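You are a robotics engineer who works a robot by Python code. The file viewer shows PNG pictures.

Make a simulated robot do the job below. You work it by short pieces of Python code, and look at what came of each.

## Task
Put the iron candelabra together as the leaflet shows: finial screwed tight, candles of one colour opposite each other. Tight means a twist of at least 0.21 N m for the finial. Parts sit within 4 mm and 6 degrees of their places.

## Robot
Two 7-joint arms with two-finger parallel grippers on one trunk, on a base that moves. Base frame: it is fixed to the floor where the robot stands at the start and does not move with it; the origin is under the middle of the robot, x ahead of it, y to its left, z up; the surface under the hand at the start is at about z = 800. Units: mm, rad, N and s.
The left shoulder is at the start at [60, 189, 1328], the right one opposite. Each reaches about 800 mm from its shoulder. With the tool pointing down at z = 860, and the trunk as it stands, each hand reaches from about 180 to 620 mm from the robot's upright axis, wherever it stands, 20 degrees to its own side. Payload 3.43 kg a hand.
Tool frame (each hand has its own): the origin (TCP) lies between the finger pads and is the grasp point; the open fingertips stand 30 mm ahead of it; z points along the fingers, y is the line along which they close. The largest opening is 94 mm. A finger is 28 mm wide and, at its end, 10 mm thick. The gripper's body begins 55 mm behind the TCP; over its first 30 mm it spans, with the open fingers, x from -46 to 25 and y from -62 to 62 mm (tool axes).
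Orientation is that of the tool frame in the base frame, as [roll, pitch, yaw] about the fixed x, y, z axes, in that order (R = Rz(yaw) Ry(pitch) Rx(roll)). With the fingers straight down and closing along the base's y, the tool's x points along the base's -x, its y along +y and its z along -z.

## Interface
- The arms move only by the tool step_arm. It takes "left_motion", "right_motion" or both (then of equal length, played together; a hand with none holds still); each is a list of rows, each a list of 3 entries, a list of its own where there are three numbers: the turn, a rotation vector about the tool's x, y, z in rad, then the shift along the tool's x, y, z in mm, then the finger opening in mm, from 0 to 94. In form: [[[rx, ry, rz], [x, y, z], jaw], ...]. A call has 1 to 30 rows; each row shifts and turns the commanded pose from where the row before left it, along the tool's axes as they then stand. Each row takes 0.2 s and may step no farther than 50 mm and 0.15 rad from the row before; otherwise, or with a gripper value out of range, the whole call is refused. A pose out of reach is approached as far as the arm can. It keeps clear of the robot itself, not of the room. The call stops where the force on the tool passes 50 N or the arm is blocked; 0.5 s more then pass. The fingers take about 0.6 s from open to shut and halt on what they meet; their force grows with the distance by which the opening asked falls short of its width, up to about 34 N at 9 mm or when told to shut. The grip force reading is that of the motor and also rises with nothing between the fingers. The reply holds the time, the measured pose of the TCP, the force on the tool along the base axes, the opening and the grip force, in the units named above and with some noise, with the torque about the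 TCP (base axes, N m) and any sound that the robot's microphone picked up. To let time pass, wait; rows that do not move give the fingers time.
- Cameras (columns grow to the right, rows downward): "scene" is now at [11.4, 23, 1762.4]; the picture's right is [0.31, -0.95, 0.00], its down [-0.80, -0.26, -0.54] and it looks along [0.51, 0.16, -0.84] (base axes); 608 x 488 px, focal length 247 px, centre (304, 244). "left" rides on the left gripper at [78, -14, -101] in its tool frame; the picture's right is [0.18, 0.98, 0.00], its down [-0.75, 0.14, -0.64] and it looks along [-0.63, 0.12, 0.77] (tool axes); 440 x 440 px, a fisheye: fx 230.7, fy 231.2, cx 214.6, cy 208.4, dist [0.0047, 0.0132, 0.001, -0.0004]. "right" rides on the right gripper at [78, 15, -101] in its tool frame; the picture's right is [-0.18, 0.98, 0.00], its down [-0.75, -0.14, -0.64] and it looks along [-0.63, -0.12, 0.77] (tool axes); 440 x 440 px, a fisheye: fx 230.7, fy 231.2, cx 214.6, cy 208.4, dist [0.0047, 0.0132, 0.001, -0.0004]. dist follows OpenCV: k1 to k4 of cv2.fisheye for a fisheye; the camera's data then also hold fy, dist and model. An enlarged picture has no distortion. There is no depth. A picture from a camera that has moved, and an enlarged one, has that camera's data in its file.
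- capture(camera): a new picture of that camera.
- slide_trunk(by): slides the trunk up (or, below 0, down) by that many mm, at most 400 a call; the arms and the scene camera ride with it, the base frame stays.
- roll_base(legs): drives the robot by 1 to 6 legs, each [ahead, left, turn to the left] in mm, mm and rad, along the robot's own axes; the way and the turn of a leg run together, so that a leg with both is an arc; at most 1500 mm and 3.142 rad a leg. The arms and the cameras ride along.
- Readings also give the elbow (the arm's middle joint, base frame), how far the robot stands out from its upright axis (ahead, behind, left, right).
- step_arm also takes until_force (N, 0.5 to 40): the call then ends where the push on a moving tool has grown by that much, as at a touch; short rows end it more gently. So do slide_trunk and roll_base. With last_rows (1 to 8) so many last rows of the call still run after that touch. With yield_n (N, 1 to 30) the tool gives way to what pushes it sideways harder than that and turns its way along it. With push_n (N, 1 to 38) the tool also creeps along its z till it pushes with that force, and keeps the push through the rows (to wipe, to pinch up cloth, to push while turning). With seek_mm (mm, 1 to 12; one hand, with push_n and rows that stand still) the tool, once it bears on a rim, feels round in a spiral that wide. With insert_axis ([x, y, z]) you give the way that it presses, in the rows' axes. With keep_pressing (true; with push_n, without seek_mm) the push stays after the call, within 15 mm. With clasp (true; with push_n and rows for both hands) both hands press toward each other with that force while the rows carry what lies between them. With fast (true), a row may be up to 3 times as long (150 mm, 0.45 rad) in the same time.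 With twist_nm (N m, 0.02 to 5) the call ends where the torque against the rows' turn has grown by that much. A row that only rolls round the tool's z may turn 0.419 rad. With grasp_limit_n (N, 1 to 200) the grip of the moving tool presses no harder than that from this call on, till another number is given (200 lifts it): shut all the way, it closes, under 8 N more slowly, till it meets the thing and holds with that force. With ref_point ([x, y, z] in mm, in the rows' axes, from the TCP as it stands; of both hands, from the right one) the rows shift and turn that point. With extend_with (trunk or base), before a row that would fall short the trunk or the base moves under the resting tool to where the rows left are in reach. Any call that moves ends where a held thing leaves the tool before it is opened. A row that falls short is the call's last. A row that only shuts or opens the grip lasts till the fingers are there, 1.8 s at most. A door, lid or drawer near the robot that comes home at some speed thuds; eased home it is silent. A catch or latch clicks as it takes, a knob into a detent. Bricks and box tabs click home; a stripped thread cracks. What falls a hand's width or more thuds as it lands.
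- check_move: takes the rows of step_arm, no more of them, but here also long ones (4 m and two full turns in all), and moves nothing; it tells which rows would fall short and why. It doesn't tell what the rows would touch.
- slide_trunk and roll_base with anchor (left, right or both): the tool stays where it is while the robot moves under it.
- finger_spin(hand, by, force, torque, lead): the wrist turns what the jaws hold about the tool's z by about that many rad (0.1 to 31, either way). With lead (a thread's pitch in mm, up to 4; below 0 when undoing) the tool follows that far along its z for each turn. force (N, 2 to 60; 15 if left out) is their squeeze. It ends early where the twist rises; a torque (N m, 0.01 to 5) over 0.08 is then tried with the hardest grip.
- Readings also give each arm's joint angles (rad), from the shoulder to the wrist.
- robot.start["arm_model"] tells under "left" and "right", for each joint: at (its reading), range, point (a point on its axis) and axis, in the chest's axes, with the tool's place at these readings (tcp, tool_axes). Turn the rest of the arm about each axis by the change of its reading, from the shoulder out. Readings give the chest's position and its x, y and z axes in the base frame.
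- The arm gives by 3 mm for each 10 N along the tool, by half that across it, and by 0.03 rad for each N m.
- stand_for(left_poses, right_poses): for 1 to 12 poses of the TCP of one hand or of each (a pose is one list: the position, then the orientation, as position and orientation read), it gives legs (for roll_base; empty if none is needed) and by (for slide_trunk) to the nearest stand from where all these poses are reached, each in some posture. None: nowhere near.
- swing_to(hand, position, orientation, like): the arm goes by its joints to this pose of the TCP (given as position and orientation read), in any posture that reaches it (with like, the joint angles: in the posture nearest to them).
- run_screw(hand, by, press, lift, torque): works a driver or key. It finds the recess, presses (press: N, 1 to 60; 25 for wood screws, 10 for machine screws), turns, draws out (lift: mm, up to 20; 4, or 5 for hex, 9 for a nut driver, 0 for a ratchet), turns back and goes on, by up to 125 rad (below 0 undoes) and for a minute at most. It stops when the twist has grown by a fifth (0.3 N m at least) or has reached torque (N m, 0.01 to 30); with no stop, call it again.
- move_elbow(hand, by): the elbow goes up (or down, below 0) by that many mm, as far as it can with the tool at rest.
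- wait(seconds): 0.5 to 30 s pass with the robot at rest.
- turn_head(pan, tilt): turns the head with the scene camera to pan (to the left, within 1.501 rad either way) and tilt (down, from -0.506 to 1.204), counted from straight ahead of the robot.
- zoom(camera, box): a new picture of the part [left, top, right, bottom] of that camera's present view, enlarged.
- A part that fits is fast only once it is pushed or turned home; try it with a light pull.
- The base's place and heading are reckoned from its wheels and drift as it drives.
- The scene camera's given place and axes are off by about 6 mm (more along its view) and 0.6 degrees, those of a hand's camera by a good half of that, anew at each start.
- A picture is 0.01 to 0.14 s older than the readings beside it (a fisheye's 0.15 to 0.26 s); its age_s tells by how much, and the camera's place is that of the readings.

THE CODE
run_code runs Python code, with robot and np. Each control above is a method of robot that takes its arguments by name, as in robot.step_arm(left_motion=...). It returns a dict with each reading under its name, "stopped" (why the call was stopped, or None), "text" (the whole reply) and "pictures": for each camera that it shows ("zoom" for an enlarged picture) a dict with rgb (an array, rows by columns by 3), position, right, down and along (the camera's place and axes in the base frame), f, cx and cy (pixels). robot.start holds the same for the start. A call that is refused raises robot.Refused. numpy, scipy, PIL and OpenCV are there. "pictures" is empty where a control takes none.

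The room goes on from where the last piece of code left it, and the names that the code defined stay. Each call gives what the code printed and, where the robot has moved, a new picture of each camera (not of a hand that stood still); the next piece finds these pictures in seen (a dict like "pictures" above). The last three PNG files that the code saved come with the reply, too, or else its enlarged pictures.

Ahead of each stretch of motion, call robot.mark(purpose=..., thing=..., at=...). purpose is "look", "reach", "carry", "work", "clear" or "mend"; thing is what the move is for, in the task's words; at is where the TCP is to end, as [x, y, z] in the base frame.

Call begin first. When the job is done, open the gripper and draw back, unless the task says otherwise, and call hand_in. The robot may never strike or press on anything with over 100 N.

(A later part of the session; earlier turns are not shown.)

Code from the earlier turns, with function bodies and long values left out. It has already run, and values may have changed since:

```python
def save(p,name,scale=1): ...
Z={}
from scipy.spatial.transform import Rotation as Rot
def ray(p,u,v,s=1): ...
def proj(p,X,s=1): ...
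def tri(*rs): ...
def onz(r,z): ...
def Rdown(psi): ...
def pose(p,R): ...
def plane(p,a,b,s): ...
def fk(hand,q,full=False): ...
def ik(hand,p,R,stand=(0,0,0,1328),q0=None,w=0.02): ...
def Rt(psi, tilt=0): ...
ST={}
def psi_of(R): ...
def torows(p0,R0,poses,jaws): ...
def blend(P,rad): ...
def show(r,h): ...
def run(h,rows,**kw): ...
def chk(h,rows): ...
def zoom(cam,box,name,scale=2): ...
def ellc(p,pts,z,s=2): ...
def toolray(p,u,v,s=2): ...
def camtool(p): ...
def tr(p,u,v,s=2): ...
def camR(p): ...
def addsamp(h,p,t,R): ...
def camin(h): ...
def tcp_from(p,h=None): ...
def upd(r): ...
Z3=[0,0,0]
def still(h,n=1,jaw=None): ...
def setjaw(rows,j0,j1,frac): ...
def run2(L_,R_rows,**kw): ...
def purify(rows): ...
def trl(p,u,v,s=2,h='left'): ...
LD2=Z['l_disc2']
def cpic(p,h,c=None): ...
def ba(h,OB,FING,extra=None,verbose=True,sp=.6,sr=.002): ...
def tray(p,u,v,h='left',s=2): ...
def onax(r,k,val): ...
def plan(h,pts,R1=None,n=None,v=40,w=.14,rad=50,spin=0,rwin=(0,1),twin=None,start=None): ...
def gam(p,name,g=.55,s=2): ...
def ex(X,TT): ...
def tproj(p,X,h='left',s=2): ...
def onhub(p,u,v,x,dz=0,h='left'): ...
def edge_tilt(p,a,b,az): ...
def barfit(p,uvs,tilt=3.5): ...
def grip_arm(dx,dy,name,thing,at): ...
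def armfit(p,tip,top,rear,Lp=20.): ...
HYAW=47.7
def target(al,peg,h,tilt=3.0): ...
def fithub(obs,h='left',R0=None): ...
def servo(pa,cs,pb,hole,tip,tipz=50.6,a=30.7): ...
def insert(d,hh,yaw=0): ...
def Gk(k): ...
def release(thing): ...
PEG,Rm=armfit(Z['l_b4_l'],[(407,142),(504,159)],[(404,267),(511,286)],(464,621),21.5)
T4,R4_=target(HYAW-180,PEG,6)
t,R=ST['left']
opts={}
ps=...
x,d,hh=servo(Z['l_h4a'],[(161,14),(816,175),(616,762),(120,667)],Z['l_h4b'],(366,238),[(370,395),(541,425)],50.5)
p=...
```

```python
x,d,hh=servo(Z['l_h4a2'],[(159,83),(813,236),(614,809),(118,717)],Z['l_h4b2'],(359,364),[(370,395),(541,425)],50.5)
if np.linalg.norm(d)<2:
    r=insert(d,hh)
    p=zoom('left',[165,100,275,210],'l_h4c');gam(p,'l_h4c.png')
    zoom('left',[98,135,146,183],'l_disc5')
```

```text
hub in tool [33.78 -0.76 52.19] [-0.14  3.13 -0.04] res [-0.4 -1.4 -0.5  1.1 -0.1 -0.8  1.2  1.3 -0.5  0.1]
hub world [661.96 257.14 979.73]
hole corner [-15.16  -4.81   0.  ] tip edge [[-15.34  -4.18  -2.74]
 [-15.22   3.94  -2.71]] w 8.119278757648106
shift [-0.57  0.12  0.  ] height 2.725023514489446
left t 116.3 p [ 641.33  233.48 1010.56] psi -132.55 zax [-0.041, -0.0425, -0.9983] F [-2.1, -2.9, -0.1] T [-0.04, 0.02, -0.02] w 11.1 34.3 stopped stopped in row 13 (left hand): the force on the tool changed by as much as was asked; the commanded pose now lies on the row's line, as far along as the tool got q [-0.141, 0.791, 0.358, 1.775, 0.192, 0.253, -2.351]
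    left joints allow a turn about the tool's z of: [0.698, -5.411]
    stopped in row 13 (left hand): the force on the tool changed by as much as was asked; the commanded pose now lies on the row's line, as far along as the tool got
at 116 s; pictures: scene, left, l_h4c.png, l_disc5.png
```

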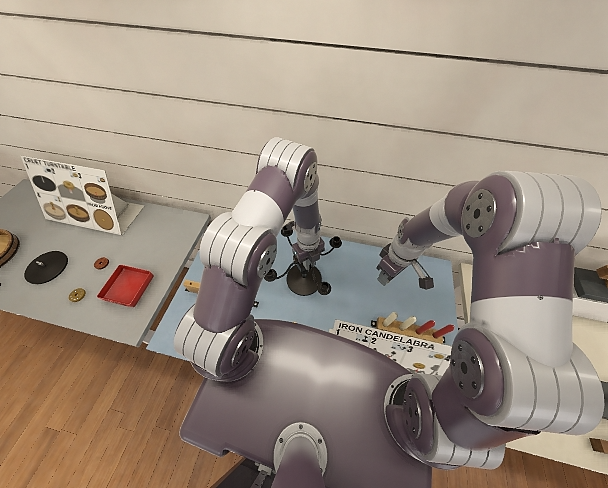

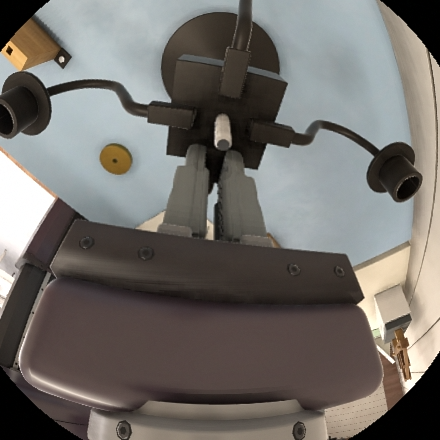

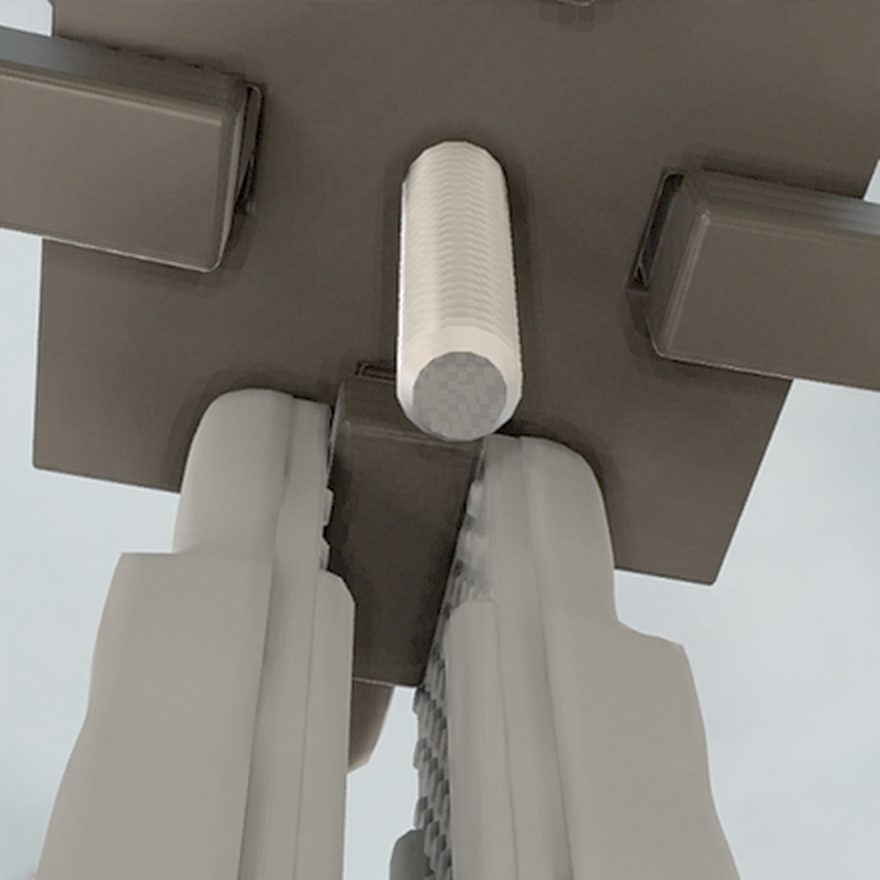

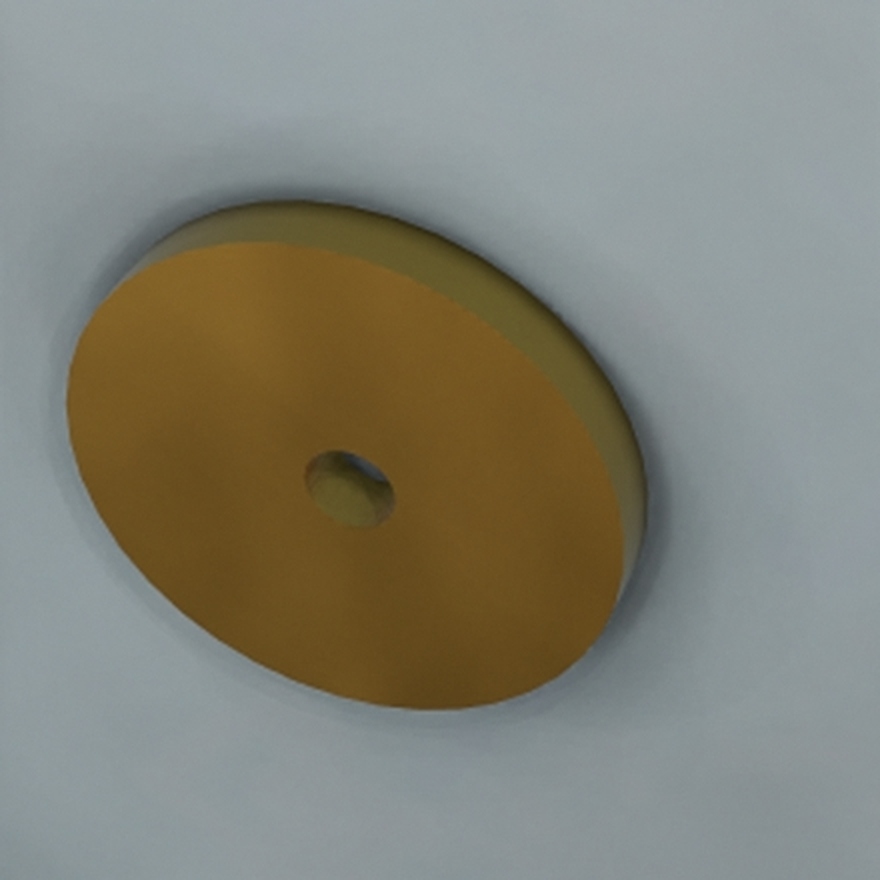

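```python
D5=cpic(Z['l_disc5'],'left')
print(tri(ray(D5,350,489,2),ray(cpic(Z['l_disc4'],'left'),425,483,2),ray(cpic(LD2,'left'),411,506,2)))
print(ellc(D5,[(66,402),(110,295),(260,241),(430,285),(560,395),(623,550),(570,668),(440,710),(250,660),(120,545)],808.5))
print(ellc(D5,[(304,479),(340,450),(380,468),(396,500),(362,528),(320,510)],808.5))
release('fourth candelabra arm')
t,R=ST['left']
DG=np.array([450.2,234.0,831.5])
rows,ps=plan('left',[t+[0,0,70],DG+[0,0,250],DG+[0,0,30]],Rdown(np.radians(-50)),v=40,w=.147,rad=[30,65],rwin=(.15,.75),twin=(.1,.3))
rows=setjaw(rows,22,68,.3)+still('left',2,68)
c_=chk('left',rows);print(len(rows),c_);print([np.round(x[0]).tolist()+[round(np.degrees(psi_of(x[1])))] for x in ps])
```

```text
(array([450.81, 233.61, 810.37]), array([0.25, 1.23, 1.06]))
(array([449.16, 232.96]), np.float64(27.972557711069108), np.float64(0.143763439266342))
(array([449.17, 232.9 ]), np.float64(4.689521576191429), np.float64(0.05005988155145439))
left t 117.2 p [ 640.15  232.83 1011.76] psi -132.56 zax [-0.0327, -0.0391, -0.9987] F [0.3, -0.4, 0.4] T [0.0, 0.03, 0.02] w 22.7 0.0 stopped None q [-0.147, 0.782, 0.36, 1.785, 0.183, 0.244, -2.337]
    left joints allow a turn about the tool's z of: [0.698, -5.411]
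21 left hand would fall short: row 12, 13, 14 (row 12: the arm would meet the robot's body; short by 24.0 mm and 0.122 rad; another posture of the arm reaches the last pose; with extend_with the robot looks for a place from which the rows are in reach)
[[640.0, 233.0, 1016.0, -133], [640.0, 233.0, 1027.0, -133], [640.0, 233.0, 1046.0, -132], [635.0, 233.0, 1072.0, -128], [608.0, 233.0, 1082.0, -120], [579.0, 233.0, 1082.0, -112], [550.0, 233.0, 1082.0, -104], [521.0, 234.0, 1082.0, -96], [492.0, 234.0, 1079.0, -88], [466.0, 234.0, 1065.0, -80], [453.0, 234.0, 1040.0, -72], [450.0, 234.0, 1011.0, -64], [450.0, 234.0, 981.0, -55], [450.0, 234.0, 952.0, -50], [450.0, 234.0, 923.0, -50], [450.0, 234.0, 896.0, -50], [450.0, 234.0, 877.0, -50], [450.0, 234.0, 865.0, -50], [450.0, 234.0, 862.0, -50]]
at 117 s; pictures: scene, left
```

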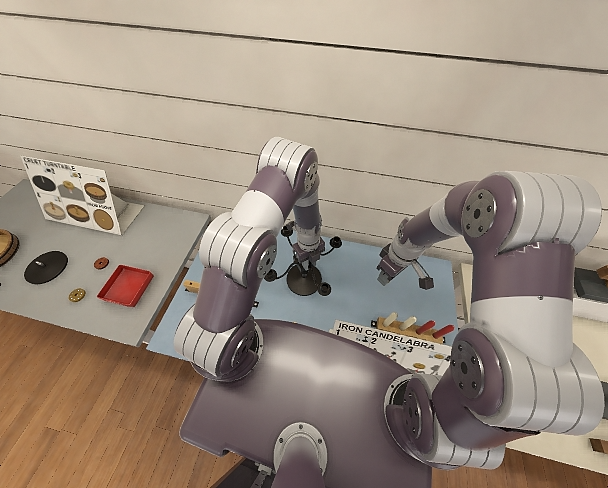

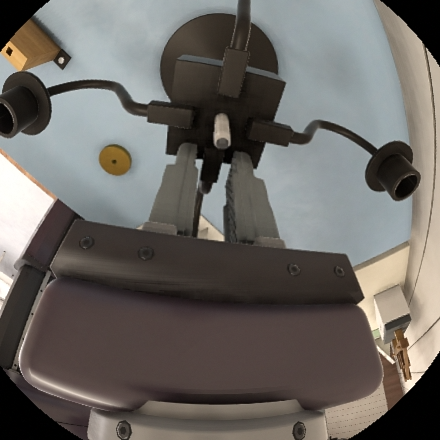

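```python
DG=np.array([450.0,233.5,831.5])
for ps_ in (-80,-90,-100,-115):
    rows,ps=plan('left',[t+[0,0,70],DG+[8,5,250],DG+[0,0,30]],Rdown(np.radians(ps_)),v=40,w=.147,rad=[30,65],rwin=(.15,.6),twin=(.1,.3))
    rows=setjaw(rows,22,72,.3)+still('left',2,72)
    c_=chk('left',rows+[[Z3,[0,0,30],72]]);print(ps_,len(rows),c_)
```

```text
-80 18 every row is in reach
-90 16 every row is in reach
-100 16 every row is in reach
-115 16 every row is in reach
at 117 s; pictures: scene
```

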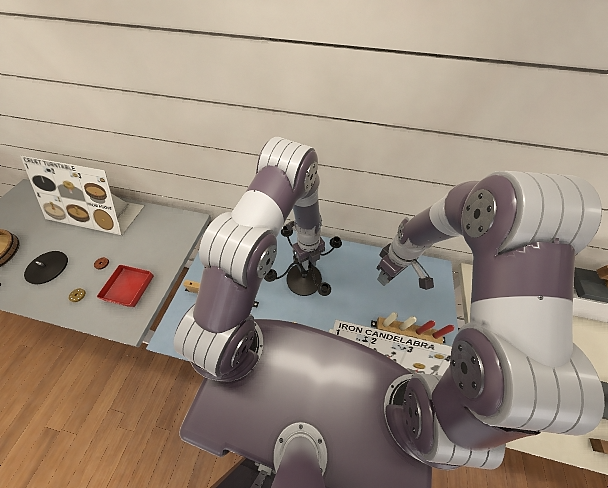

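```python
rows,ps=plan('left',[t+[0,0,70],DG+[6,5,250],DG+[0,0,25]],Rdown(np.radians(-90)),v=38,w=.147,rad=[30,60],rwin=(.15,.6),twin=(.1,.3))
rows=setjaw(rows,22,72,.3)+still('left',2,72)
c_=chk('left',rows);print(c_)
if c_.startswith('every'):
    robot.mark(purpose='reach',thing='brass disc',at=[float(x) for x in DG])
    r=run('left',rows)
    zoom('left',[145,85,285,225],'l_d1')
    p=zoom('scene',[255,215,355,305],'s_h4',1.6);gam(p,'s_h4.png',.7)
```

```text
every row is in reach
left t 121.0 p [450.13 236.33 857.57] psi -90.16 zax [-0.0037, -0.0009, -1.0] F [-0.8, -0.1, 0.5] T [0.05, -0.01, 0.0] w 72.2 0.0 stopped None q [-0.353, 1.019, 0.92, 1.695, -0.003, -0.492, -1.211]
    left joints allow a turn about the tool's z of: [1.745, -4.189]
at 121 s; pictures: scene, left, l_d1.png, s_h4.png
```

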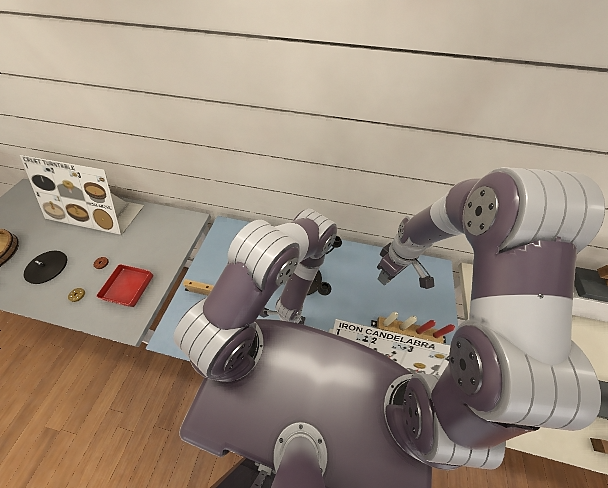

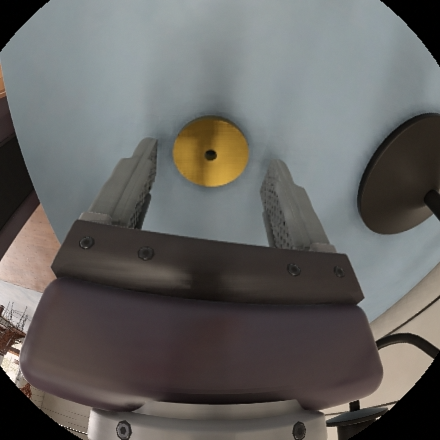

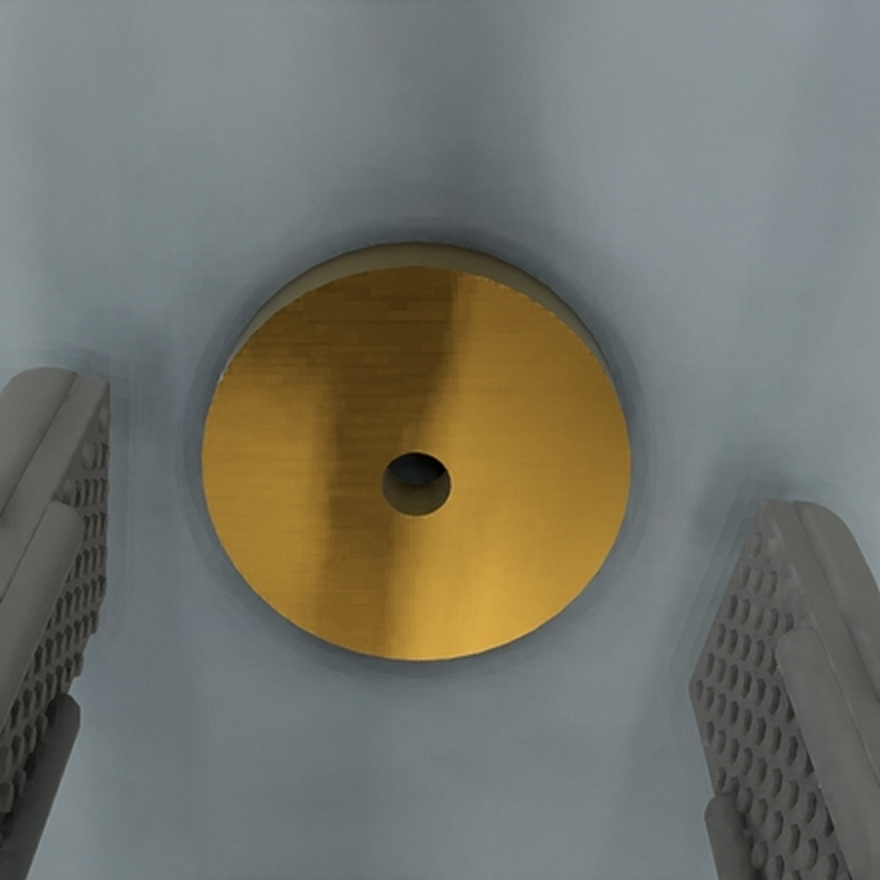

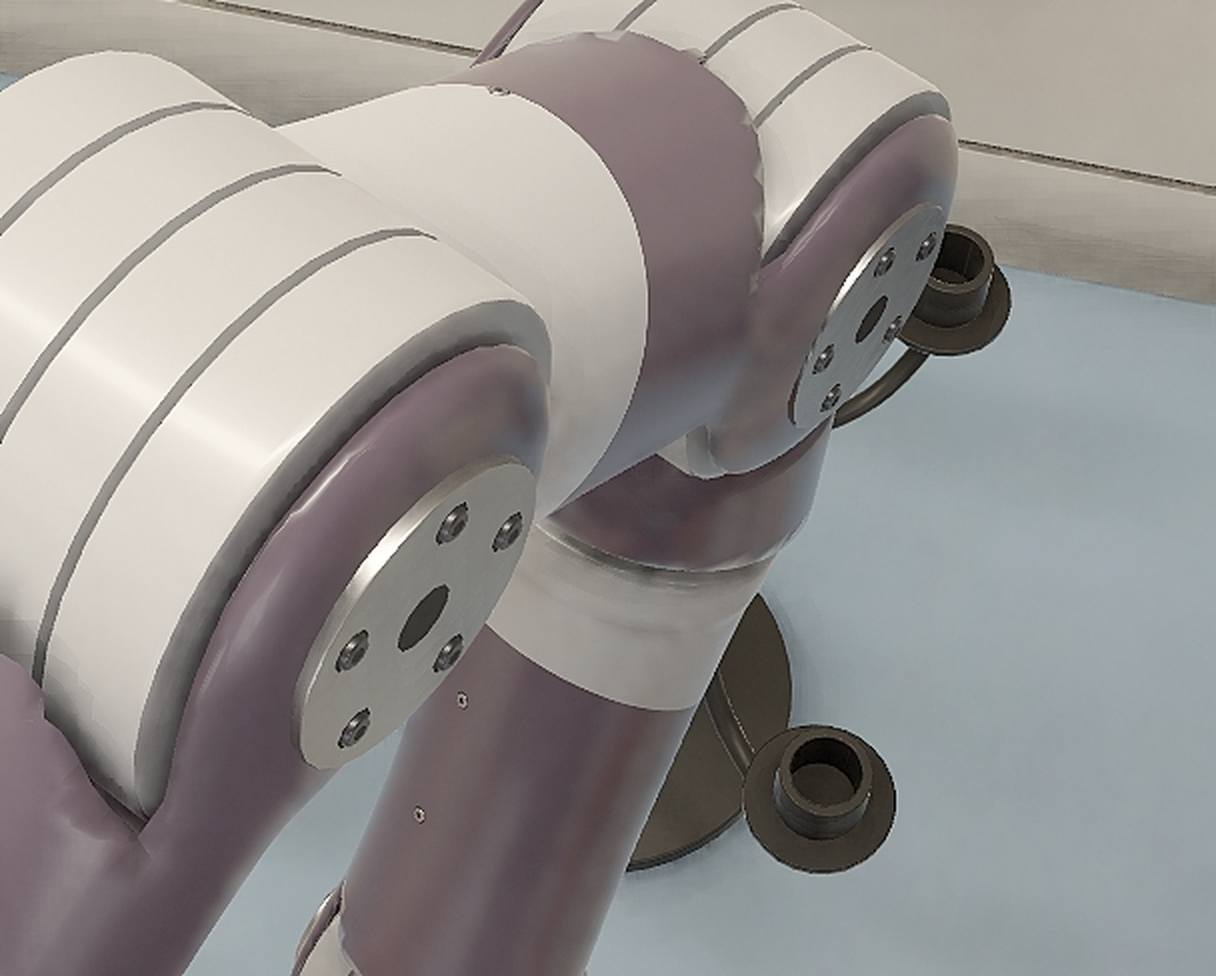

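```python
def circ_tool(p,pts,z,h='left'):
    X=np.array([onax(tray(p,*uv,h),2,z)[:2] for uv in pts]);A=np.c_[2*X,np.ones(len(X))];k=np.linalg.lstsq(A,(X**2).sum(1),rcond=None)[0]
    return k[:2],np.sqrt(k[2]+k[0]**2+k[1]**2),np.std(np.linalg.norm(X-k[:2],axis=1))
d1=[(202,463),(415,266),(631,465),(418,660),(270,322),(563,322),(270,605),(565,607)]
for z in(47,49,51): print(z,circ_tool(Z['l_d1'],d1,z),onax(tray(Z['l_d1'],417,484),2,z))
c0=onax(tray(Z['l_d1'],417,484),2,49)
rows=[[Z3,[c0[0]*.5,(c0[1]+.5)*.5,5],72],[Z3,[c0[0]*.5,(c0[1]+.5)*.5,5],72]]+[[Z3,[0,0,d],72] for d in(5,5,3,1.5,1,1,1,1,1,1,1)]
r=run('left',rows,until_force=3)
if r['stopped']:
    r=run('left',[[Z3,[0,0,-1.0],72],[Z3,Z3,0],[Z3,Z3,0]])
    zoom('left',[145,105,285,245],'l_d2')
```

```text
47 (array([-1.33, -1.49]), np.float64(27.376836637465725), np.float64(0.10386886235633437)) [-1.18 -1.54 47.  ]
49 (array([-2.36, -1.34]), np.float64(27.744873081887548), np.float64(0.10526520800773174)) [-2.2  -1.38 49.  ]
51 (array([-3.39, -1.18]), np.float64(28.112909526309377), np.float64(0.10666155365913013)) [-3.23 -1.22 51.  ]
left t 123.8 p [449.35 232.35 830.45] psi -90.16 zax [-0.0038, -0.0005, -1.0] F [0.4, 0.7, -0.2] T [-0.05, 0.0, 0.0] w 72.2 0.1 stopped stopped in row 11 (left hand): the force on the tool changed by as much as was asked; the commanded pose now lies on the row's line, as far along as the tool got q [-0.374, 1.124, 0.911, 1.593, -0.002, -0.485, -1.19]
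    left joints allow a turn about the tool's z of: [1.745, -4.189]
    stopped in row 11 (left hand): the force on the tool changed by as much as was asked; the commanded pose now lies on the row's line, as far along as the tool got
left t 124.8 p [449.34 233.09 829.95] psi -90.19 zax [0.0024, 0.0001, -1.0] F [-0.3, 1.1, 0.1] T [0.02, 0.0, 0.02] w 55.0 33.7 stopped None q [-0.374, 1.122, 0.915, 1.597, 0.005, -0.494, -1.197]
    left joints allow a turn about the tool's z of: [1.745, -4.189]
at 125 s; pictures: scene, left, l_d2.png
```

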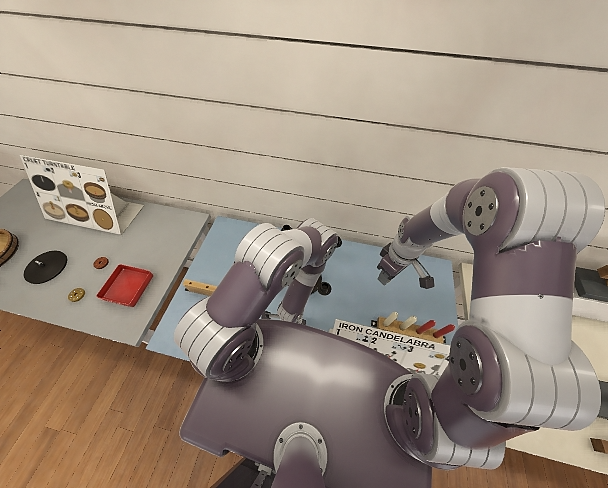

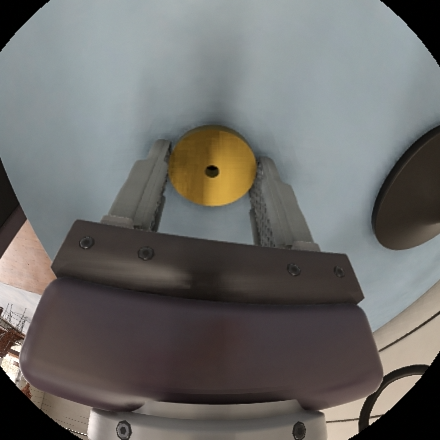

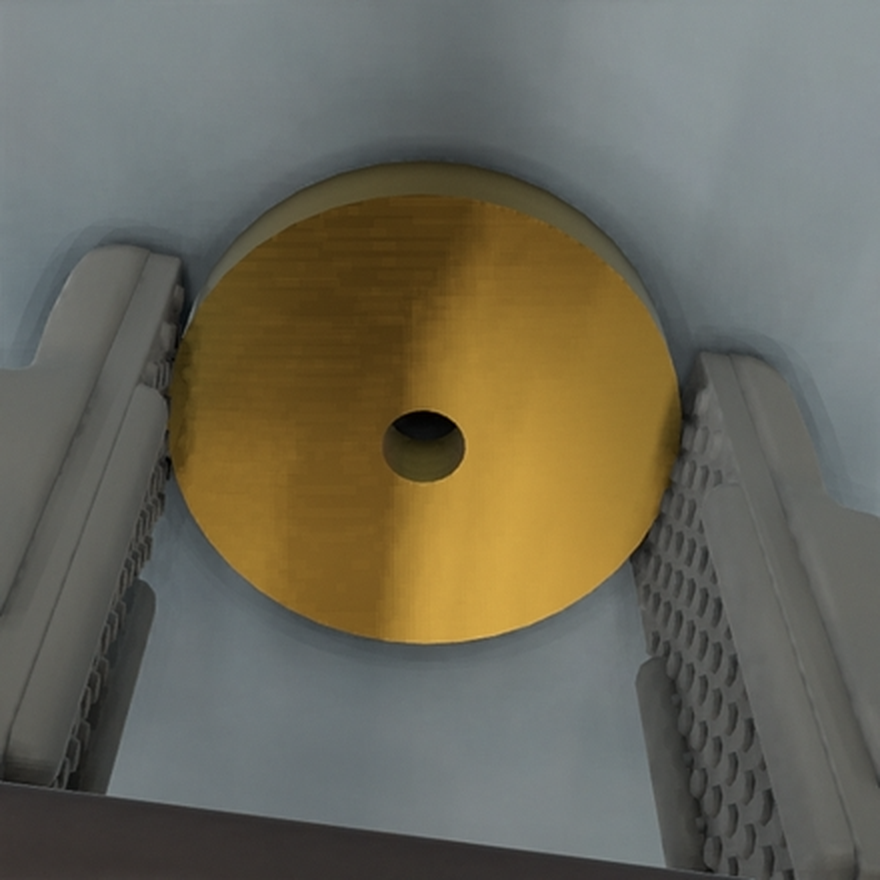

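```python
d2=[(170,415),(425,194),(682,420),(425,644),(250,252),(600,254),(250,578),(600,582)]
for z in(22,23,24): print(z,circ_tool(Z['l_d2'],d2,z),onax(tray(Z['l_d2'],424,446),2,z))
dc=onax(tray(Z['l_d2'],424,446),2,23)
HUB=np.array([662.0,257.0,980.3])
Rd=Rdown(np.radians(-87.3));TD=HUB+[0,0,32+6]-Rd.apply([dc[0],dc[1],31])
t,R=ST['left']
rows,ps=plan('left',[t+[8,6,250],TD+[0,0,30],TD],Rd,v=34,rad=[70,28],rwin=(.3,.8))
rows+=still('left',2)
c_=chk('left',rows);print(TD,c_);print([np.round(x[0]).tolist() for x in ps])
if c_.startswith('every'):
    robot.mark(purpose='carry',thing='brass disc',at=[float(TD[0]),float(TD[1]),1019.])
    r=run('left',rows)
    p=zoom('left',[135,65,295,225],'l_d3');gam(p,'l_d3.png',.65)
    p=zoom('left',[188,147,236,195],'l_d3b');gam(p,'l_d3b.png',.65)
```

```text
22 (array([ 0.65, -0.49]), np.float64(27.82224143413409), np.float64(0.17264703348354174)) [ 0.63 -0.7  22.  ]
23 (array([ 0.04, -0.38]), np.float64(28.047152773999755), np.float64(0.17404268939129933)) [ 0.03 -0.6  23.  ]
24 (array([-0.56, -0.28]), np.float64(28.272064113865422), np.float64(0.17543834529905705)) [-0.57 -0.5  24.  ]
[ 662.6  257.  1049.3] every row is in reach
[[449.0, 233.0, 835.0], [450.0, 234.0, 849.0], [451.0, 234.0, 874.0], [452.0, 235.0, 906.0], [453.0, 236.0, 939.0], [454.0, 237.0, 972.0], [455.0, 237.0, 1005.0], [460.0, 238.0, 1038.0], [477.0, 241.0, 1065.0], [507.0, 243.0, 1078.0], [540.0, 246.0, 1080.0], [573.0, 249.0, 1080.0], [606.0, 252.0, 1079.0], [638.0, 255.0, 1079.0], [659.0, 257.0, 1068.0], [663.0, 257.0, 1054.0], [663.0, 257.0, 1049.0]]
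left t 128.7 p [ 663.76  256.16 1049.26] psi -87.29 zax [-0.0007, -0.0004, -1.0] F [0.1, 0.1, -2.4] T [0.02, -0.01, -0.03] w 55.0 33.7 stopped None q [-0.099, 0.66, 0.393, 1.744, -0.005, 0.344, -1.414]
    left joints allow a turn about the tool's z of: [1.571, -4.363]
at 129 s; pictures: scene, left, l_d3.png, l_d3b.png
```

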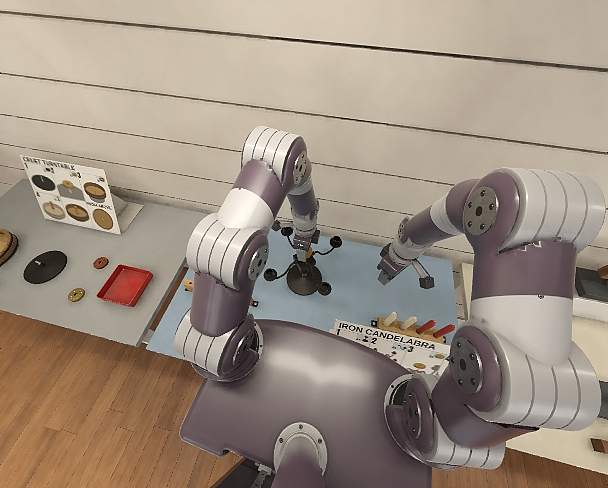

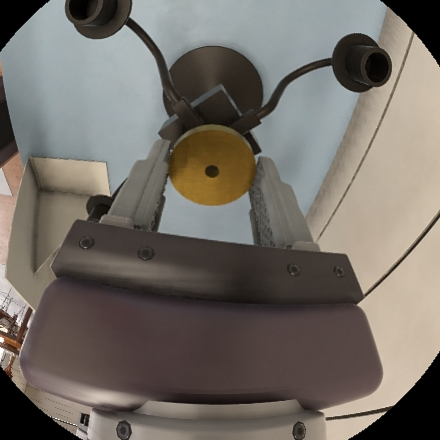

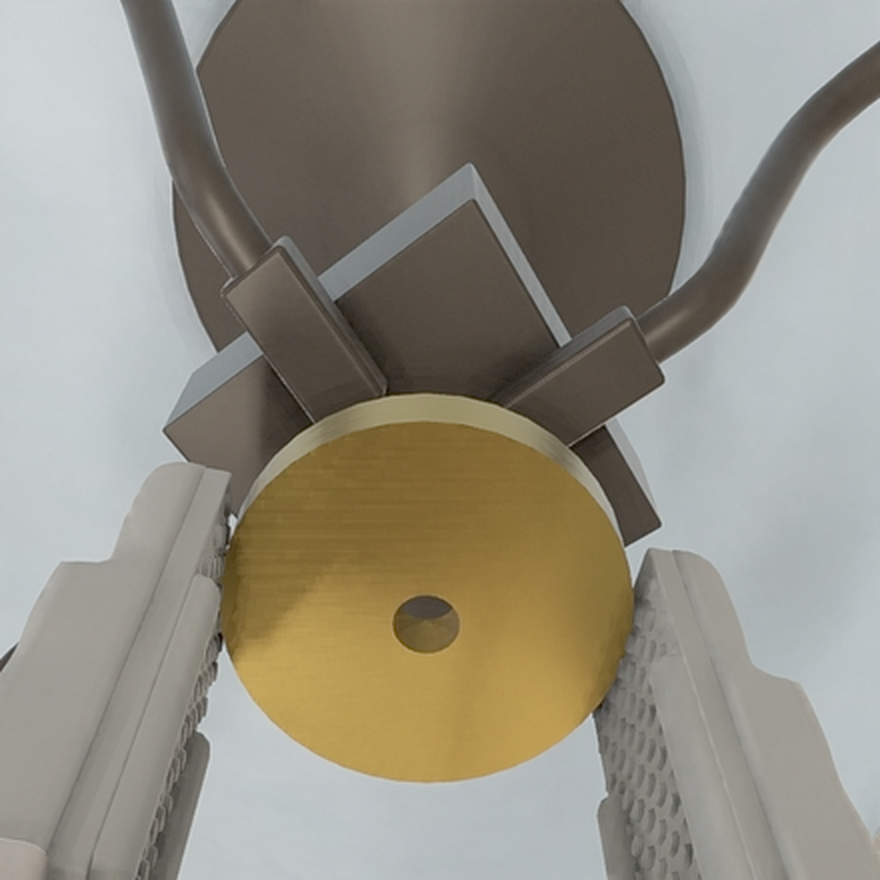

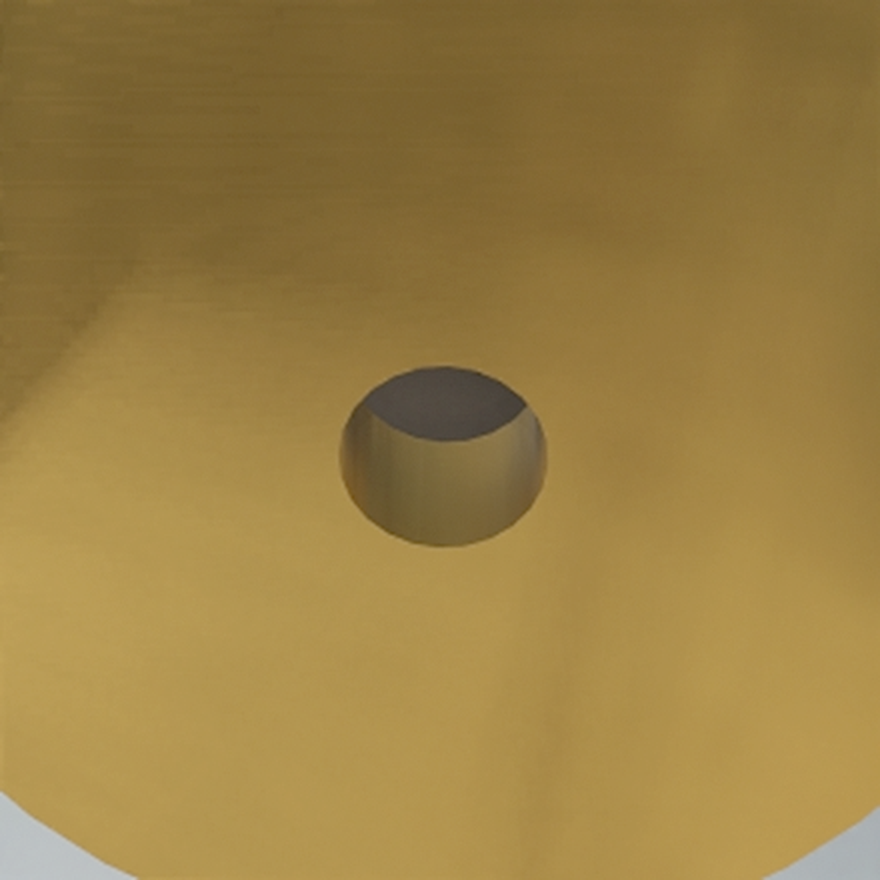

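```python
P3=Z['l_d3'];hd=43.3
x=fithub([(P3,473,199,(hd,0)),(P3,163,430,(0,-hd)),(P3,662,525,(0,hd))])
stud=x[:3]+Rot.from_rotvec(x[3:]).apply([0,0,-32])
dc=onax(tray(Z['l_d3b'],443,457),2,22.3);t,R=ST['left']
print('stud top in tool',stud,'hole',dc,'by world',R.inv().apply(HUB+[0,0,32]-t),'world',t+R.apply(x[:3]))
d=stud-dc;d[2]=0;print(d)
if np.linalg.norm(d)<3.5:
    rows=[[Z3,[float(d[0]),float(d[1]),2],0]]+[[Z3,[0,0,k],0] for k in (1.5,1.5,1.5,1.5,2,3,4,4,4,2,1,1,1,1,1,1)]
    r=run('left',rows,until_force=6)
    p=zoom('left',[135,75,295,235],'l_d4');gam(p,'l_d4.png',.65)
```

```text
hub in tool [-0.57 -2.24 70.44] [-0.16  0.02  0.22] res [ 0.6 -0.1 -0.3  0.5 -0.4 -0.4 -0.5  0. ]
stud top in tool [-0.58 -2.33 38.44] hole [ 0.41 -0.77 22.3 ] by world [ 0.94 -1.69 36.96] world [661.5  255.46 978.82]
[-0.99 -1.56  0.  ]
left t 132.8 p [ 661.84  256.16 1019.78] psi -87.35 zax [-0.0024, -0.0001, -1.0] F [-0.5, 0.6, -0.6] T [0.01, -0.03, -0.02] w 55.0 34.6 stopped stopped in row 17 (left hand): the force on the tool changed by as much as was asked; the commanded pose now lies on the row's line, as far along as the tool got q [-0.103, 0.733, 0.421, 1.702, -0.005, 0.286, -1.41]
    left joints allow a turn about the tool's z of: [1.571, -4.363]
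    stopped in row 17 (left hand): the force on the tool changed by as much as was asked; the commanded pose now lies on the row's line, as far along as the tool got
at 133 s; pictures: scene, left, l_d4.png
```

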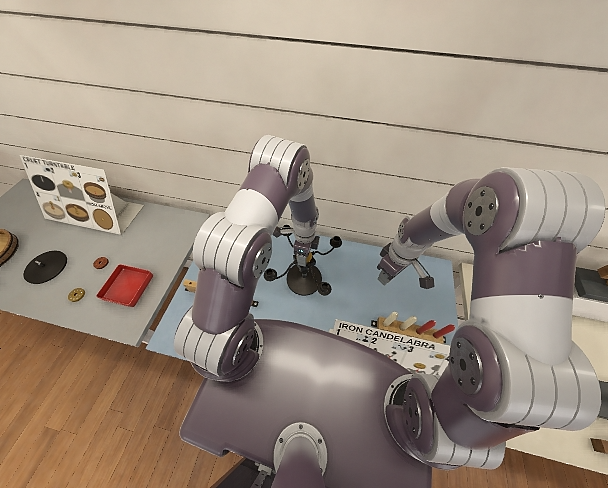

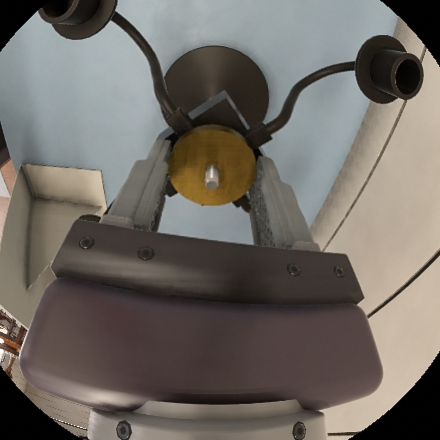

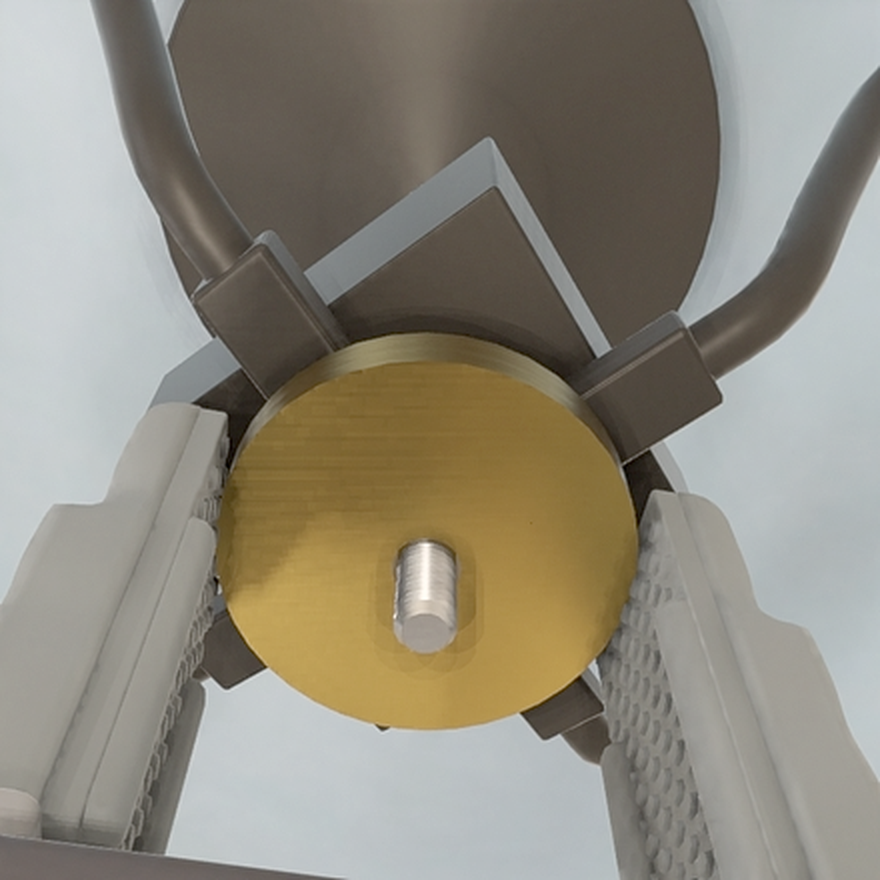

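```python
robot.mark(purpose='clear',thing='brass disc',at=[590,490,1130])
r=run('left',[[Z3,Z3,68],[Z3,[0,0,-2],68]])
t,R=ST['left']
Lr,ps=plan('left',[t+[0,0,75],(590,490,1130)],v=36,rad=45)
print(len(Lr))
Rf=Rdown(np.radians(182.7))
Rr,ps=plan('right',[(655,215,1125),(662,257,1088)],Rf,w=.147,rad=60,rwin=(0,.9))
print(len(Rr),[np.round(x[0]).tolist()+[round(np.degrees(psi_of(x[1])))] for x in ps])
Rr=still('right',6)+Rr+still('right',2);Lr+=still('left',len(Rr)-len(Lr))
print(len(Rr),robot.check_move(left_motion=Lr,right_motion=Rr)['text'])
# thread pitch from the picture of the stud
p=Z['l_h1c'];g=p['rgb'].astype(float).mean(2);prof=g[:,244:252].mean(1)
from scipy.signal import find_peaks
pk,_=find_peaks(-prof[5:122],prominence=2);pk=pk+5
zs=[onax(tray(p,496,2*v+1),0,29.95+3.9)[2] for v in pk];print(np.round(np.diff(zs),2))
```

```text
left t 133.7 p [ 661.85  256.55 1021.26] psi -86.98 zax [-0.0045, 0.0018, -1.0] F [-0.4, 0.0, -0.4] T [-0.05, -0.02, 0.02] w 67.8 0.0 stopped None q [-0.103, 0.731, 0.419, 1.702, -0.003, 0.293, -1.407]
    left joints allow a turn about the tool's z of: [1.571, -4.363]
11
19 [[610.0, -12.0, 1124.0, 58], [612.0, -4.0, 1124.0, 65], [614.0, 8.0, 1124.0, 73], [617.0, 24.0, 1124.0, 81], [621.0, 43.0, 1124.0, 90], [625.0, 61.0, 1124.0, 98], [628.0, 80.0, 1124.0, 106], [632.0, 98.0, 1124.0, 114], [636.0, 116.0, 1125.0, 123], [639.0, 135.0, 1125.0, 131], [643.0, 153.0, 1125.0, 139], [646.0, 172.0, 1124.0, 148], [650.0, 190.0, 1122.0, 156], [653.0, 208.0, 1117.0, 164], [656.0, 225.0, 1110.0, 172], [659.0, 240.0, 1101.0, 180], [661.0, 249.0, 1094.0, -177], [662.0, 255.0, 1090.0, -177], [662.0, 257.0, 1088.0, -177]]
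27 every row is in reach
[-1.43 -1.13 -1.39 -1.09 -1.35 -1.07 -1.31 -1.04 -1.28 -1.26 -1.24 -1.23 -1.45 -1.19 -1.17 -1.15 -1.36 -1.12 -1.32 -1.09 -1.29 -1.26]
at 134 s; pictures: scene, left
```

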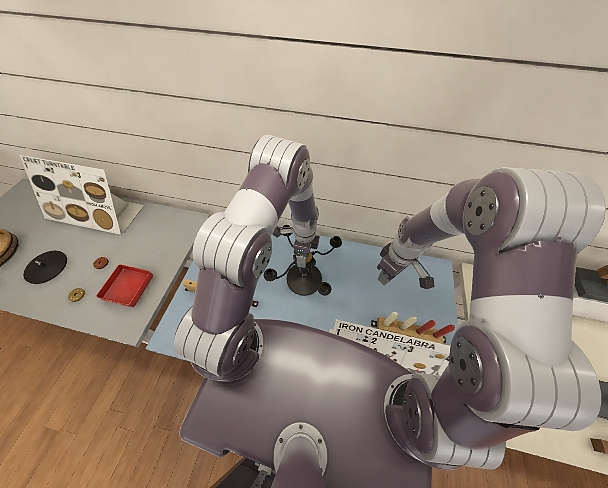

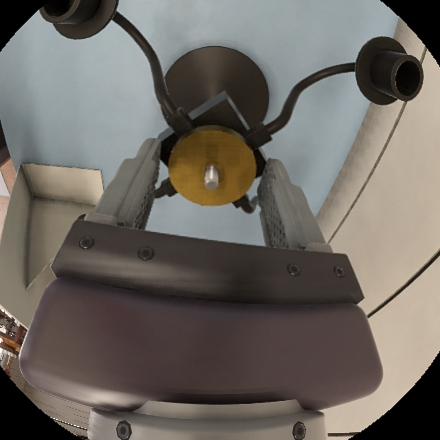

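```python
r=run('left',Lr[:11])
robot.mark(purpose='carry',thing='finial',at=[662,257,1045])
r=run('right',Rr[6:])
p=zoom('right',[135,55,295,215],'r_f1');gam(p,'r_f1.png',.7)
p=zoom('right',[155,115,275,235],'r_f1b');gam(p,'r_f1b.png',.8)
```

```text
left t 136.9 p [ 590.26  491.15 1128.6 ] psi -87.03 zax [-0.0047, 0.0013, -1.0] F [0.3, 0.0, -0.5] T [0.0, 0.03, -0.01] w 67.8 0.0 stopped None q [0.572, 0.419, 0.361, 1.876, -0.005, 0.487, -2.08]
    left joints allow a turn about the tool's z of: [0.873, -5.061]
right t 141.2 p [ 662.83  259.42 1086.54] psi -177.43 zax [0.0025, 0.0031, -1.0] F [0.1, -0.2, -0.4] T [-0.02, 0.02, 0.0] w 26.9 34.0 stopped None q [-0.742, 0.899, 0.264, 1.168, 0.002, 0.806, -2.452]
    right joints allow a turn about the tool's z of: [5.411, -0.524]
at 141 s; pictures: scene, right, left, r_f1.png, r_f1b.png
```

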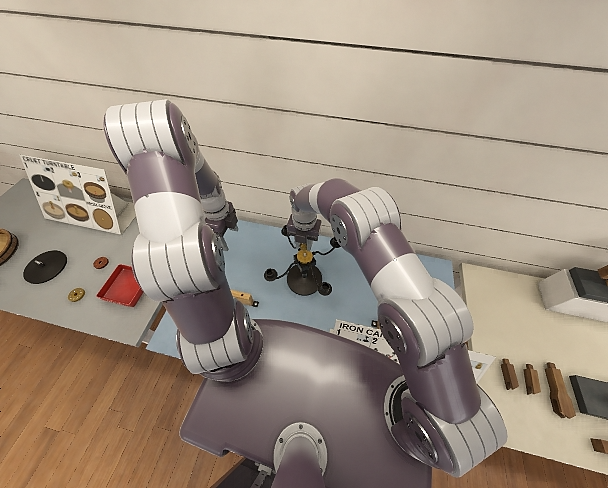

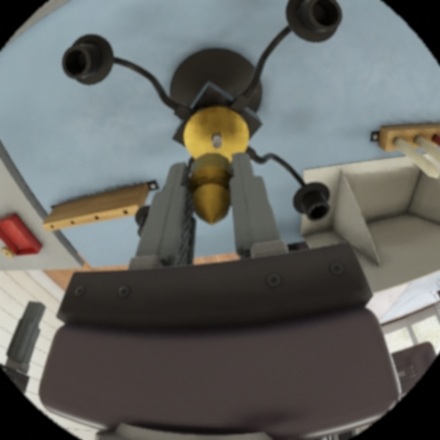

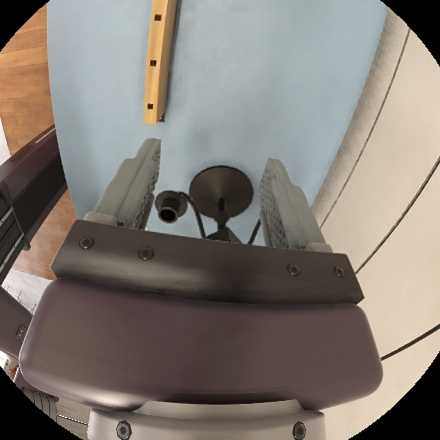

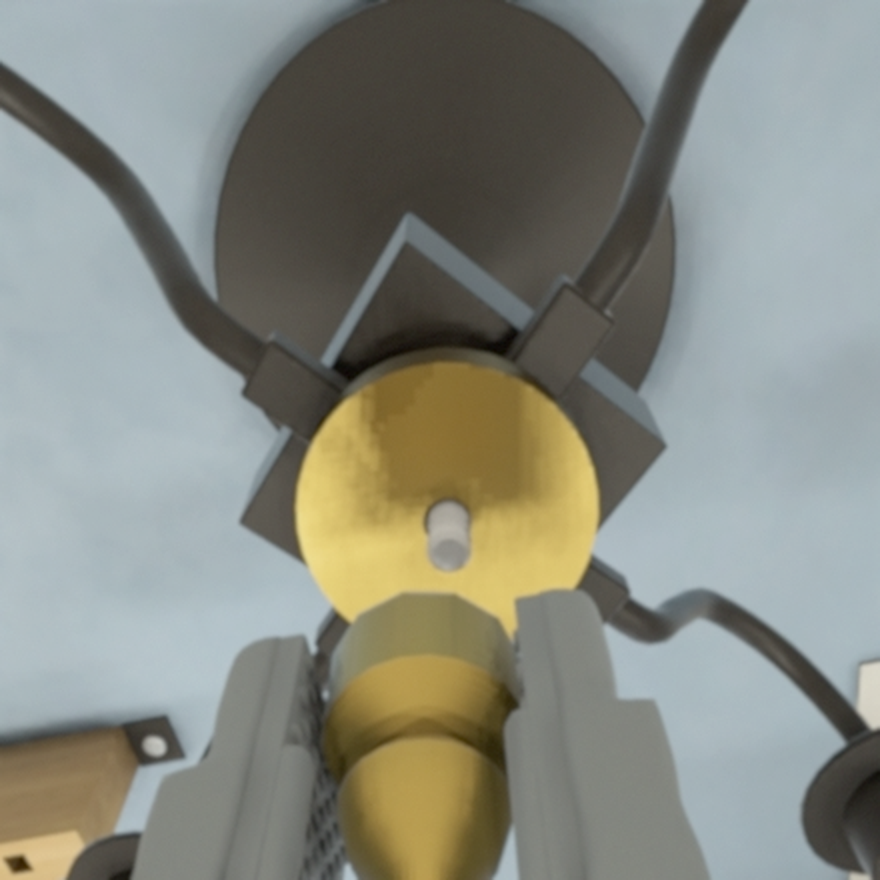

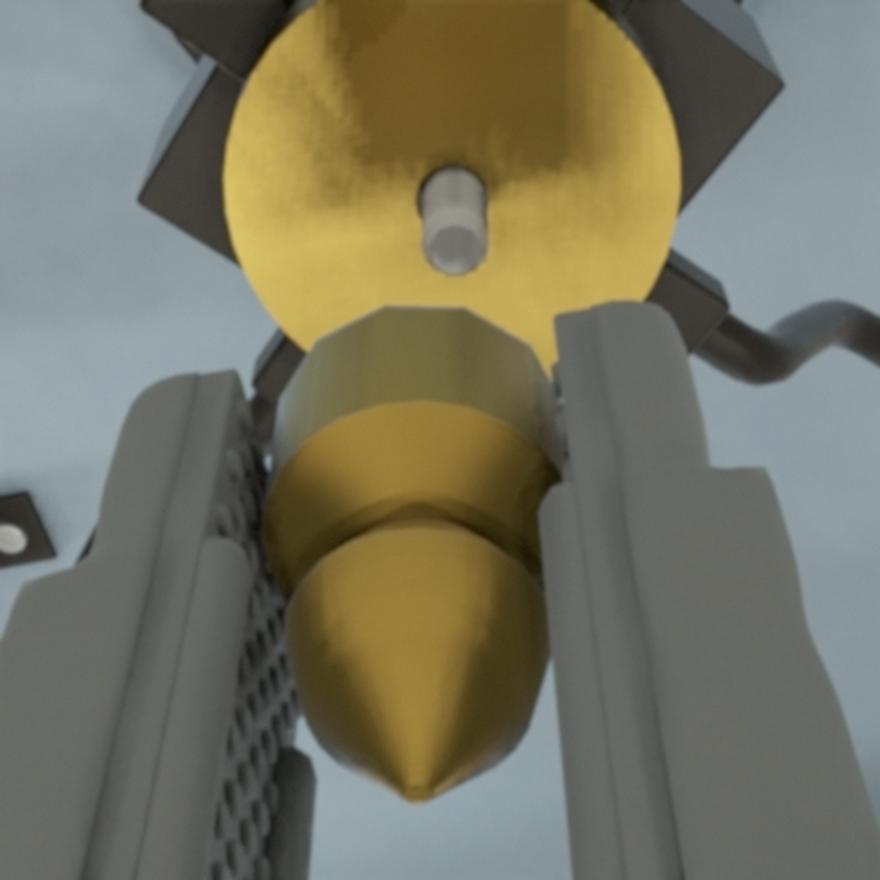

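```python
Pf=Z['r_f1'];Pb=Z['r_f1b']
x=fithub([(Pf,409,242,(hd,0)),(Pf,240,521,(0,-hd)),(Pf,666,446,(0,hd))],'right')
stud=x[:3]+Rot.from_rotvec(x[3:]).apply([0,0,-32]);print('stud by hub',stud,'seen',onax(tray(Pb,454,245,'right'),2,stud[2]))
t,R=ST['right'];print('world',t+R.apply(x[:3]),'by world',R.inv().apply(HUB+[0,0,32]-t))
dsc=[(224,180),(682,175),(240,262),(660,282),(290,20),(620,20)]
print('disc',[circ_tool(Pb,dsc,z,'right') for z in (x[2]-17,)])
fb=[(277,405),(316,340),(386,306),(466,309),(531,350)]
fc=[(264,530),(272,482),(305,437),(365,406),(425,402),(485,411),(535,443)]
for z in (27.5,28.5,29.5): print(z,circ_tool(Pb,fb,z,'right'),circ_tool(Pb,fc,z-17,'right'),onax(tray(Pb,418,789,'right'),2,z-47.7))
```

```text
hub in tool [  0.54   2.38 104.23] [-0.02 -0.15  0.72] res [-1.2 -0.2  0.8 -0.7  0.5  0.9  0.7  0. ]
stud by hub [ 0.62  2.37 72.23] seen [ 0.64  2.07 72.23]
world [663.73 257.39 982.3 ] by world [-1.13  2.6  74.23]
disc [(array([-0.05,  2.07]), np.float64(28.63771595543226), np.float64(0.19169978247022043))]
27.5 (array([ 2.28, -1.37]), np.float64(13.641396064680047), np.float64(0.033792068677680705)) (array([ 2.45, -1.28]), np.float64(13.363659372550766), np.float64(0.12246715843229605)) [  1.59  -1.18 -20.2 ]
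28.5 (array([ 1.7 , -1.49]), np.float64(13.747307485356792), np.float64(0.03405442936161022)) (array([ 1.78, -1.42]), np.float64(13.483191158217538), np.float64(0.1235625708283192)) [  0.66  -1.37 -19.2 ]
29.5 (array([ 1.12, -1.62]), np.float64(13.853218906033533), np.float64(0.034316790045538975)) (array([ 1.11, -1.56]), np.float64(13.602722943884308), np.float64(0.12465798322434507)) [ -0.28  -1.56 -18.2 ]
at 141 s; pictures: none, as the robot has not moved
```

```python
rows=[[Z3,[0.2,1.2,6],0],[Z3,[0.3,1.6,12],0],[Z3,[0.2,1.0,11],0],[Z3,[0,0,5],0]]+still('right',2)
r=run('right',rows)
p=zoom('right',[145,75,285,215],'r_f2');gam(p,'r_f2.png',.7)
p=zoom('scene',[283,235,323,270],'s_f2',1.6);gam(p,'s_f2.png',.7)
```

```text
right t 142.5 p [ 663.75  256.13 1054.81] psi -177.41 zax [0.0018, 0.0036, -1.0] F [0.7, 0.1, -0.7] T [0.01, 0.0, 0.01] w 26.9 34.6 stopped None q [-0.733, 0.96, 0.283, 1.141, 0.002, 0.75, -2.461]
    right joints allow a turn about the tool's z of: [5.411, -0.524]
at 143 s; pictures: scene, right, r_f2.png, s_f2.png
```

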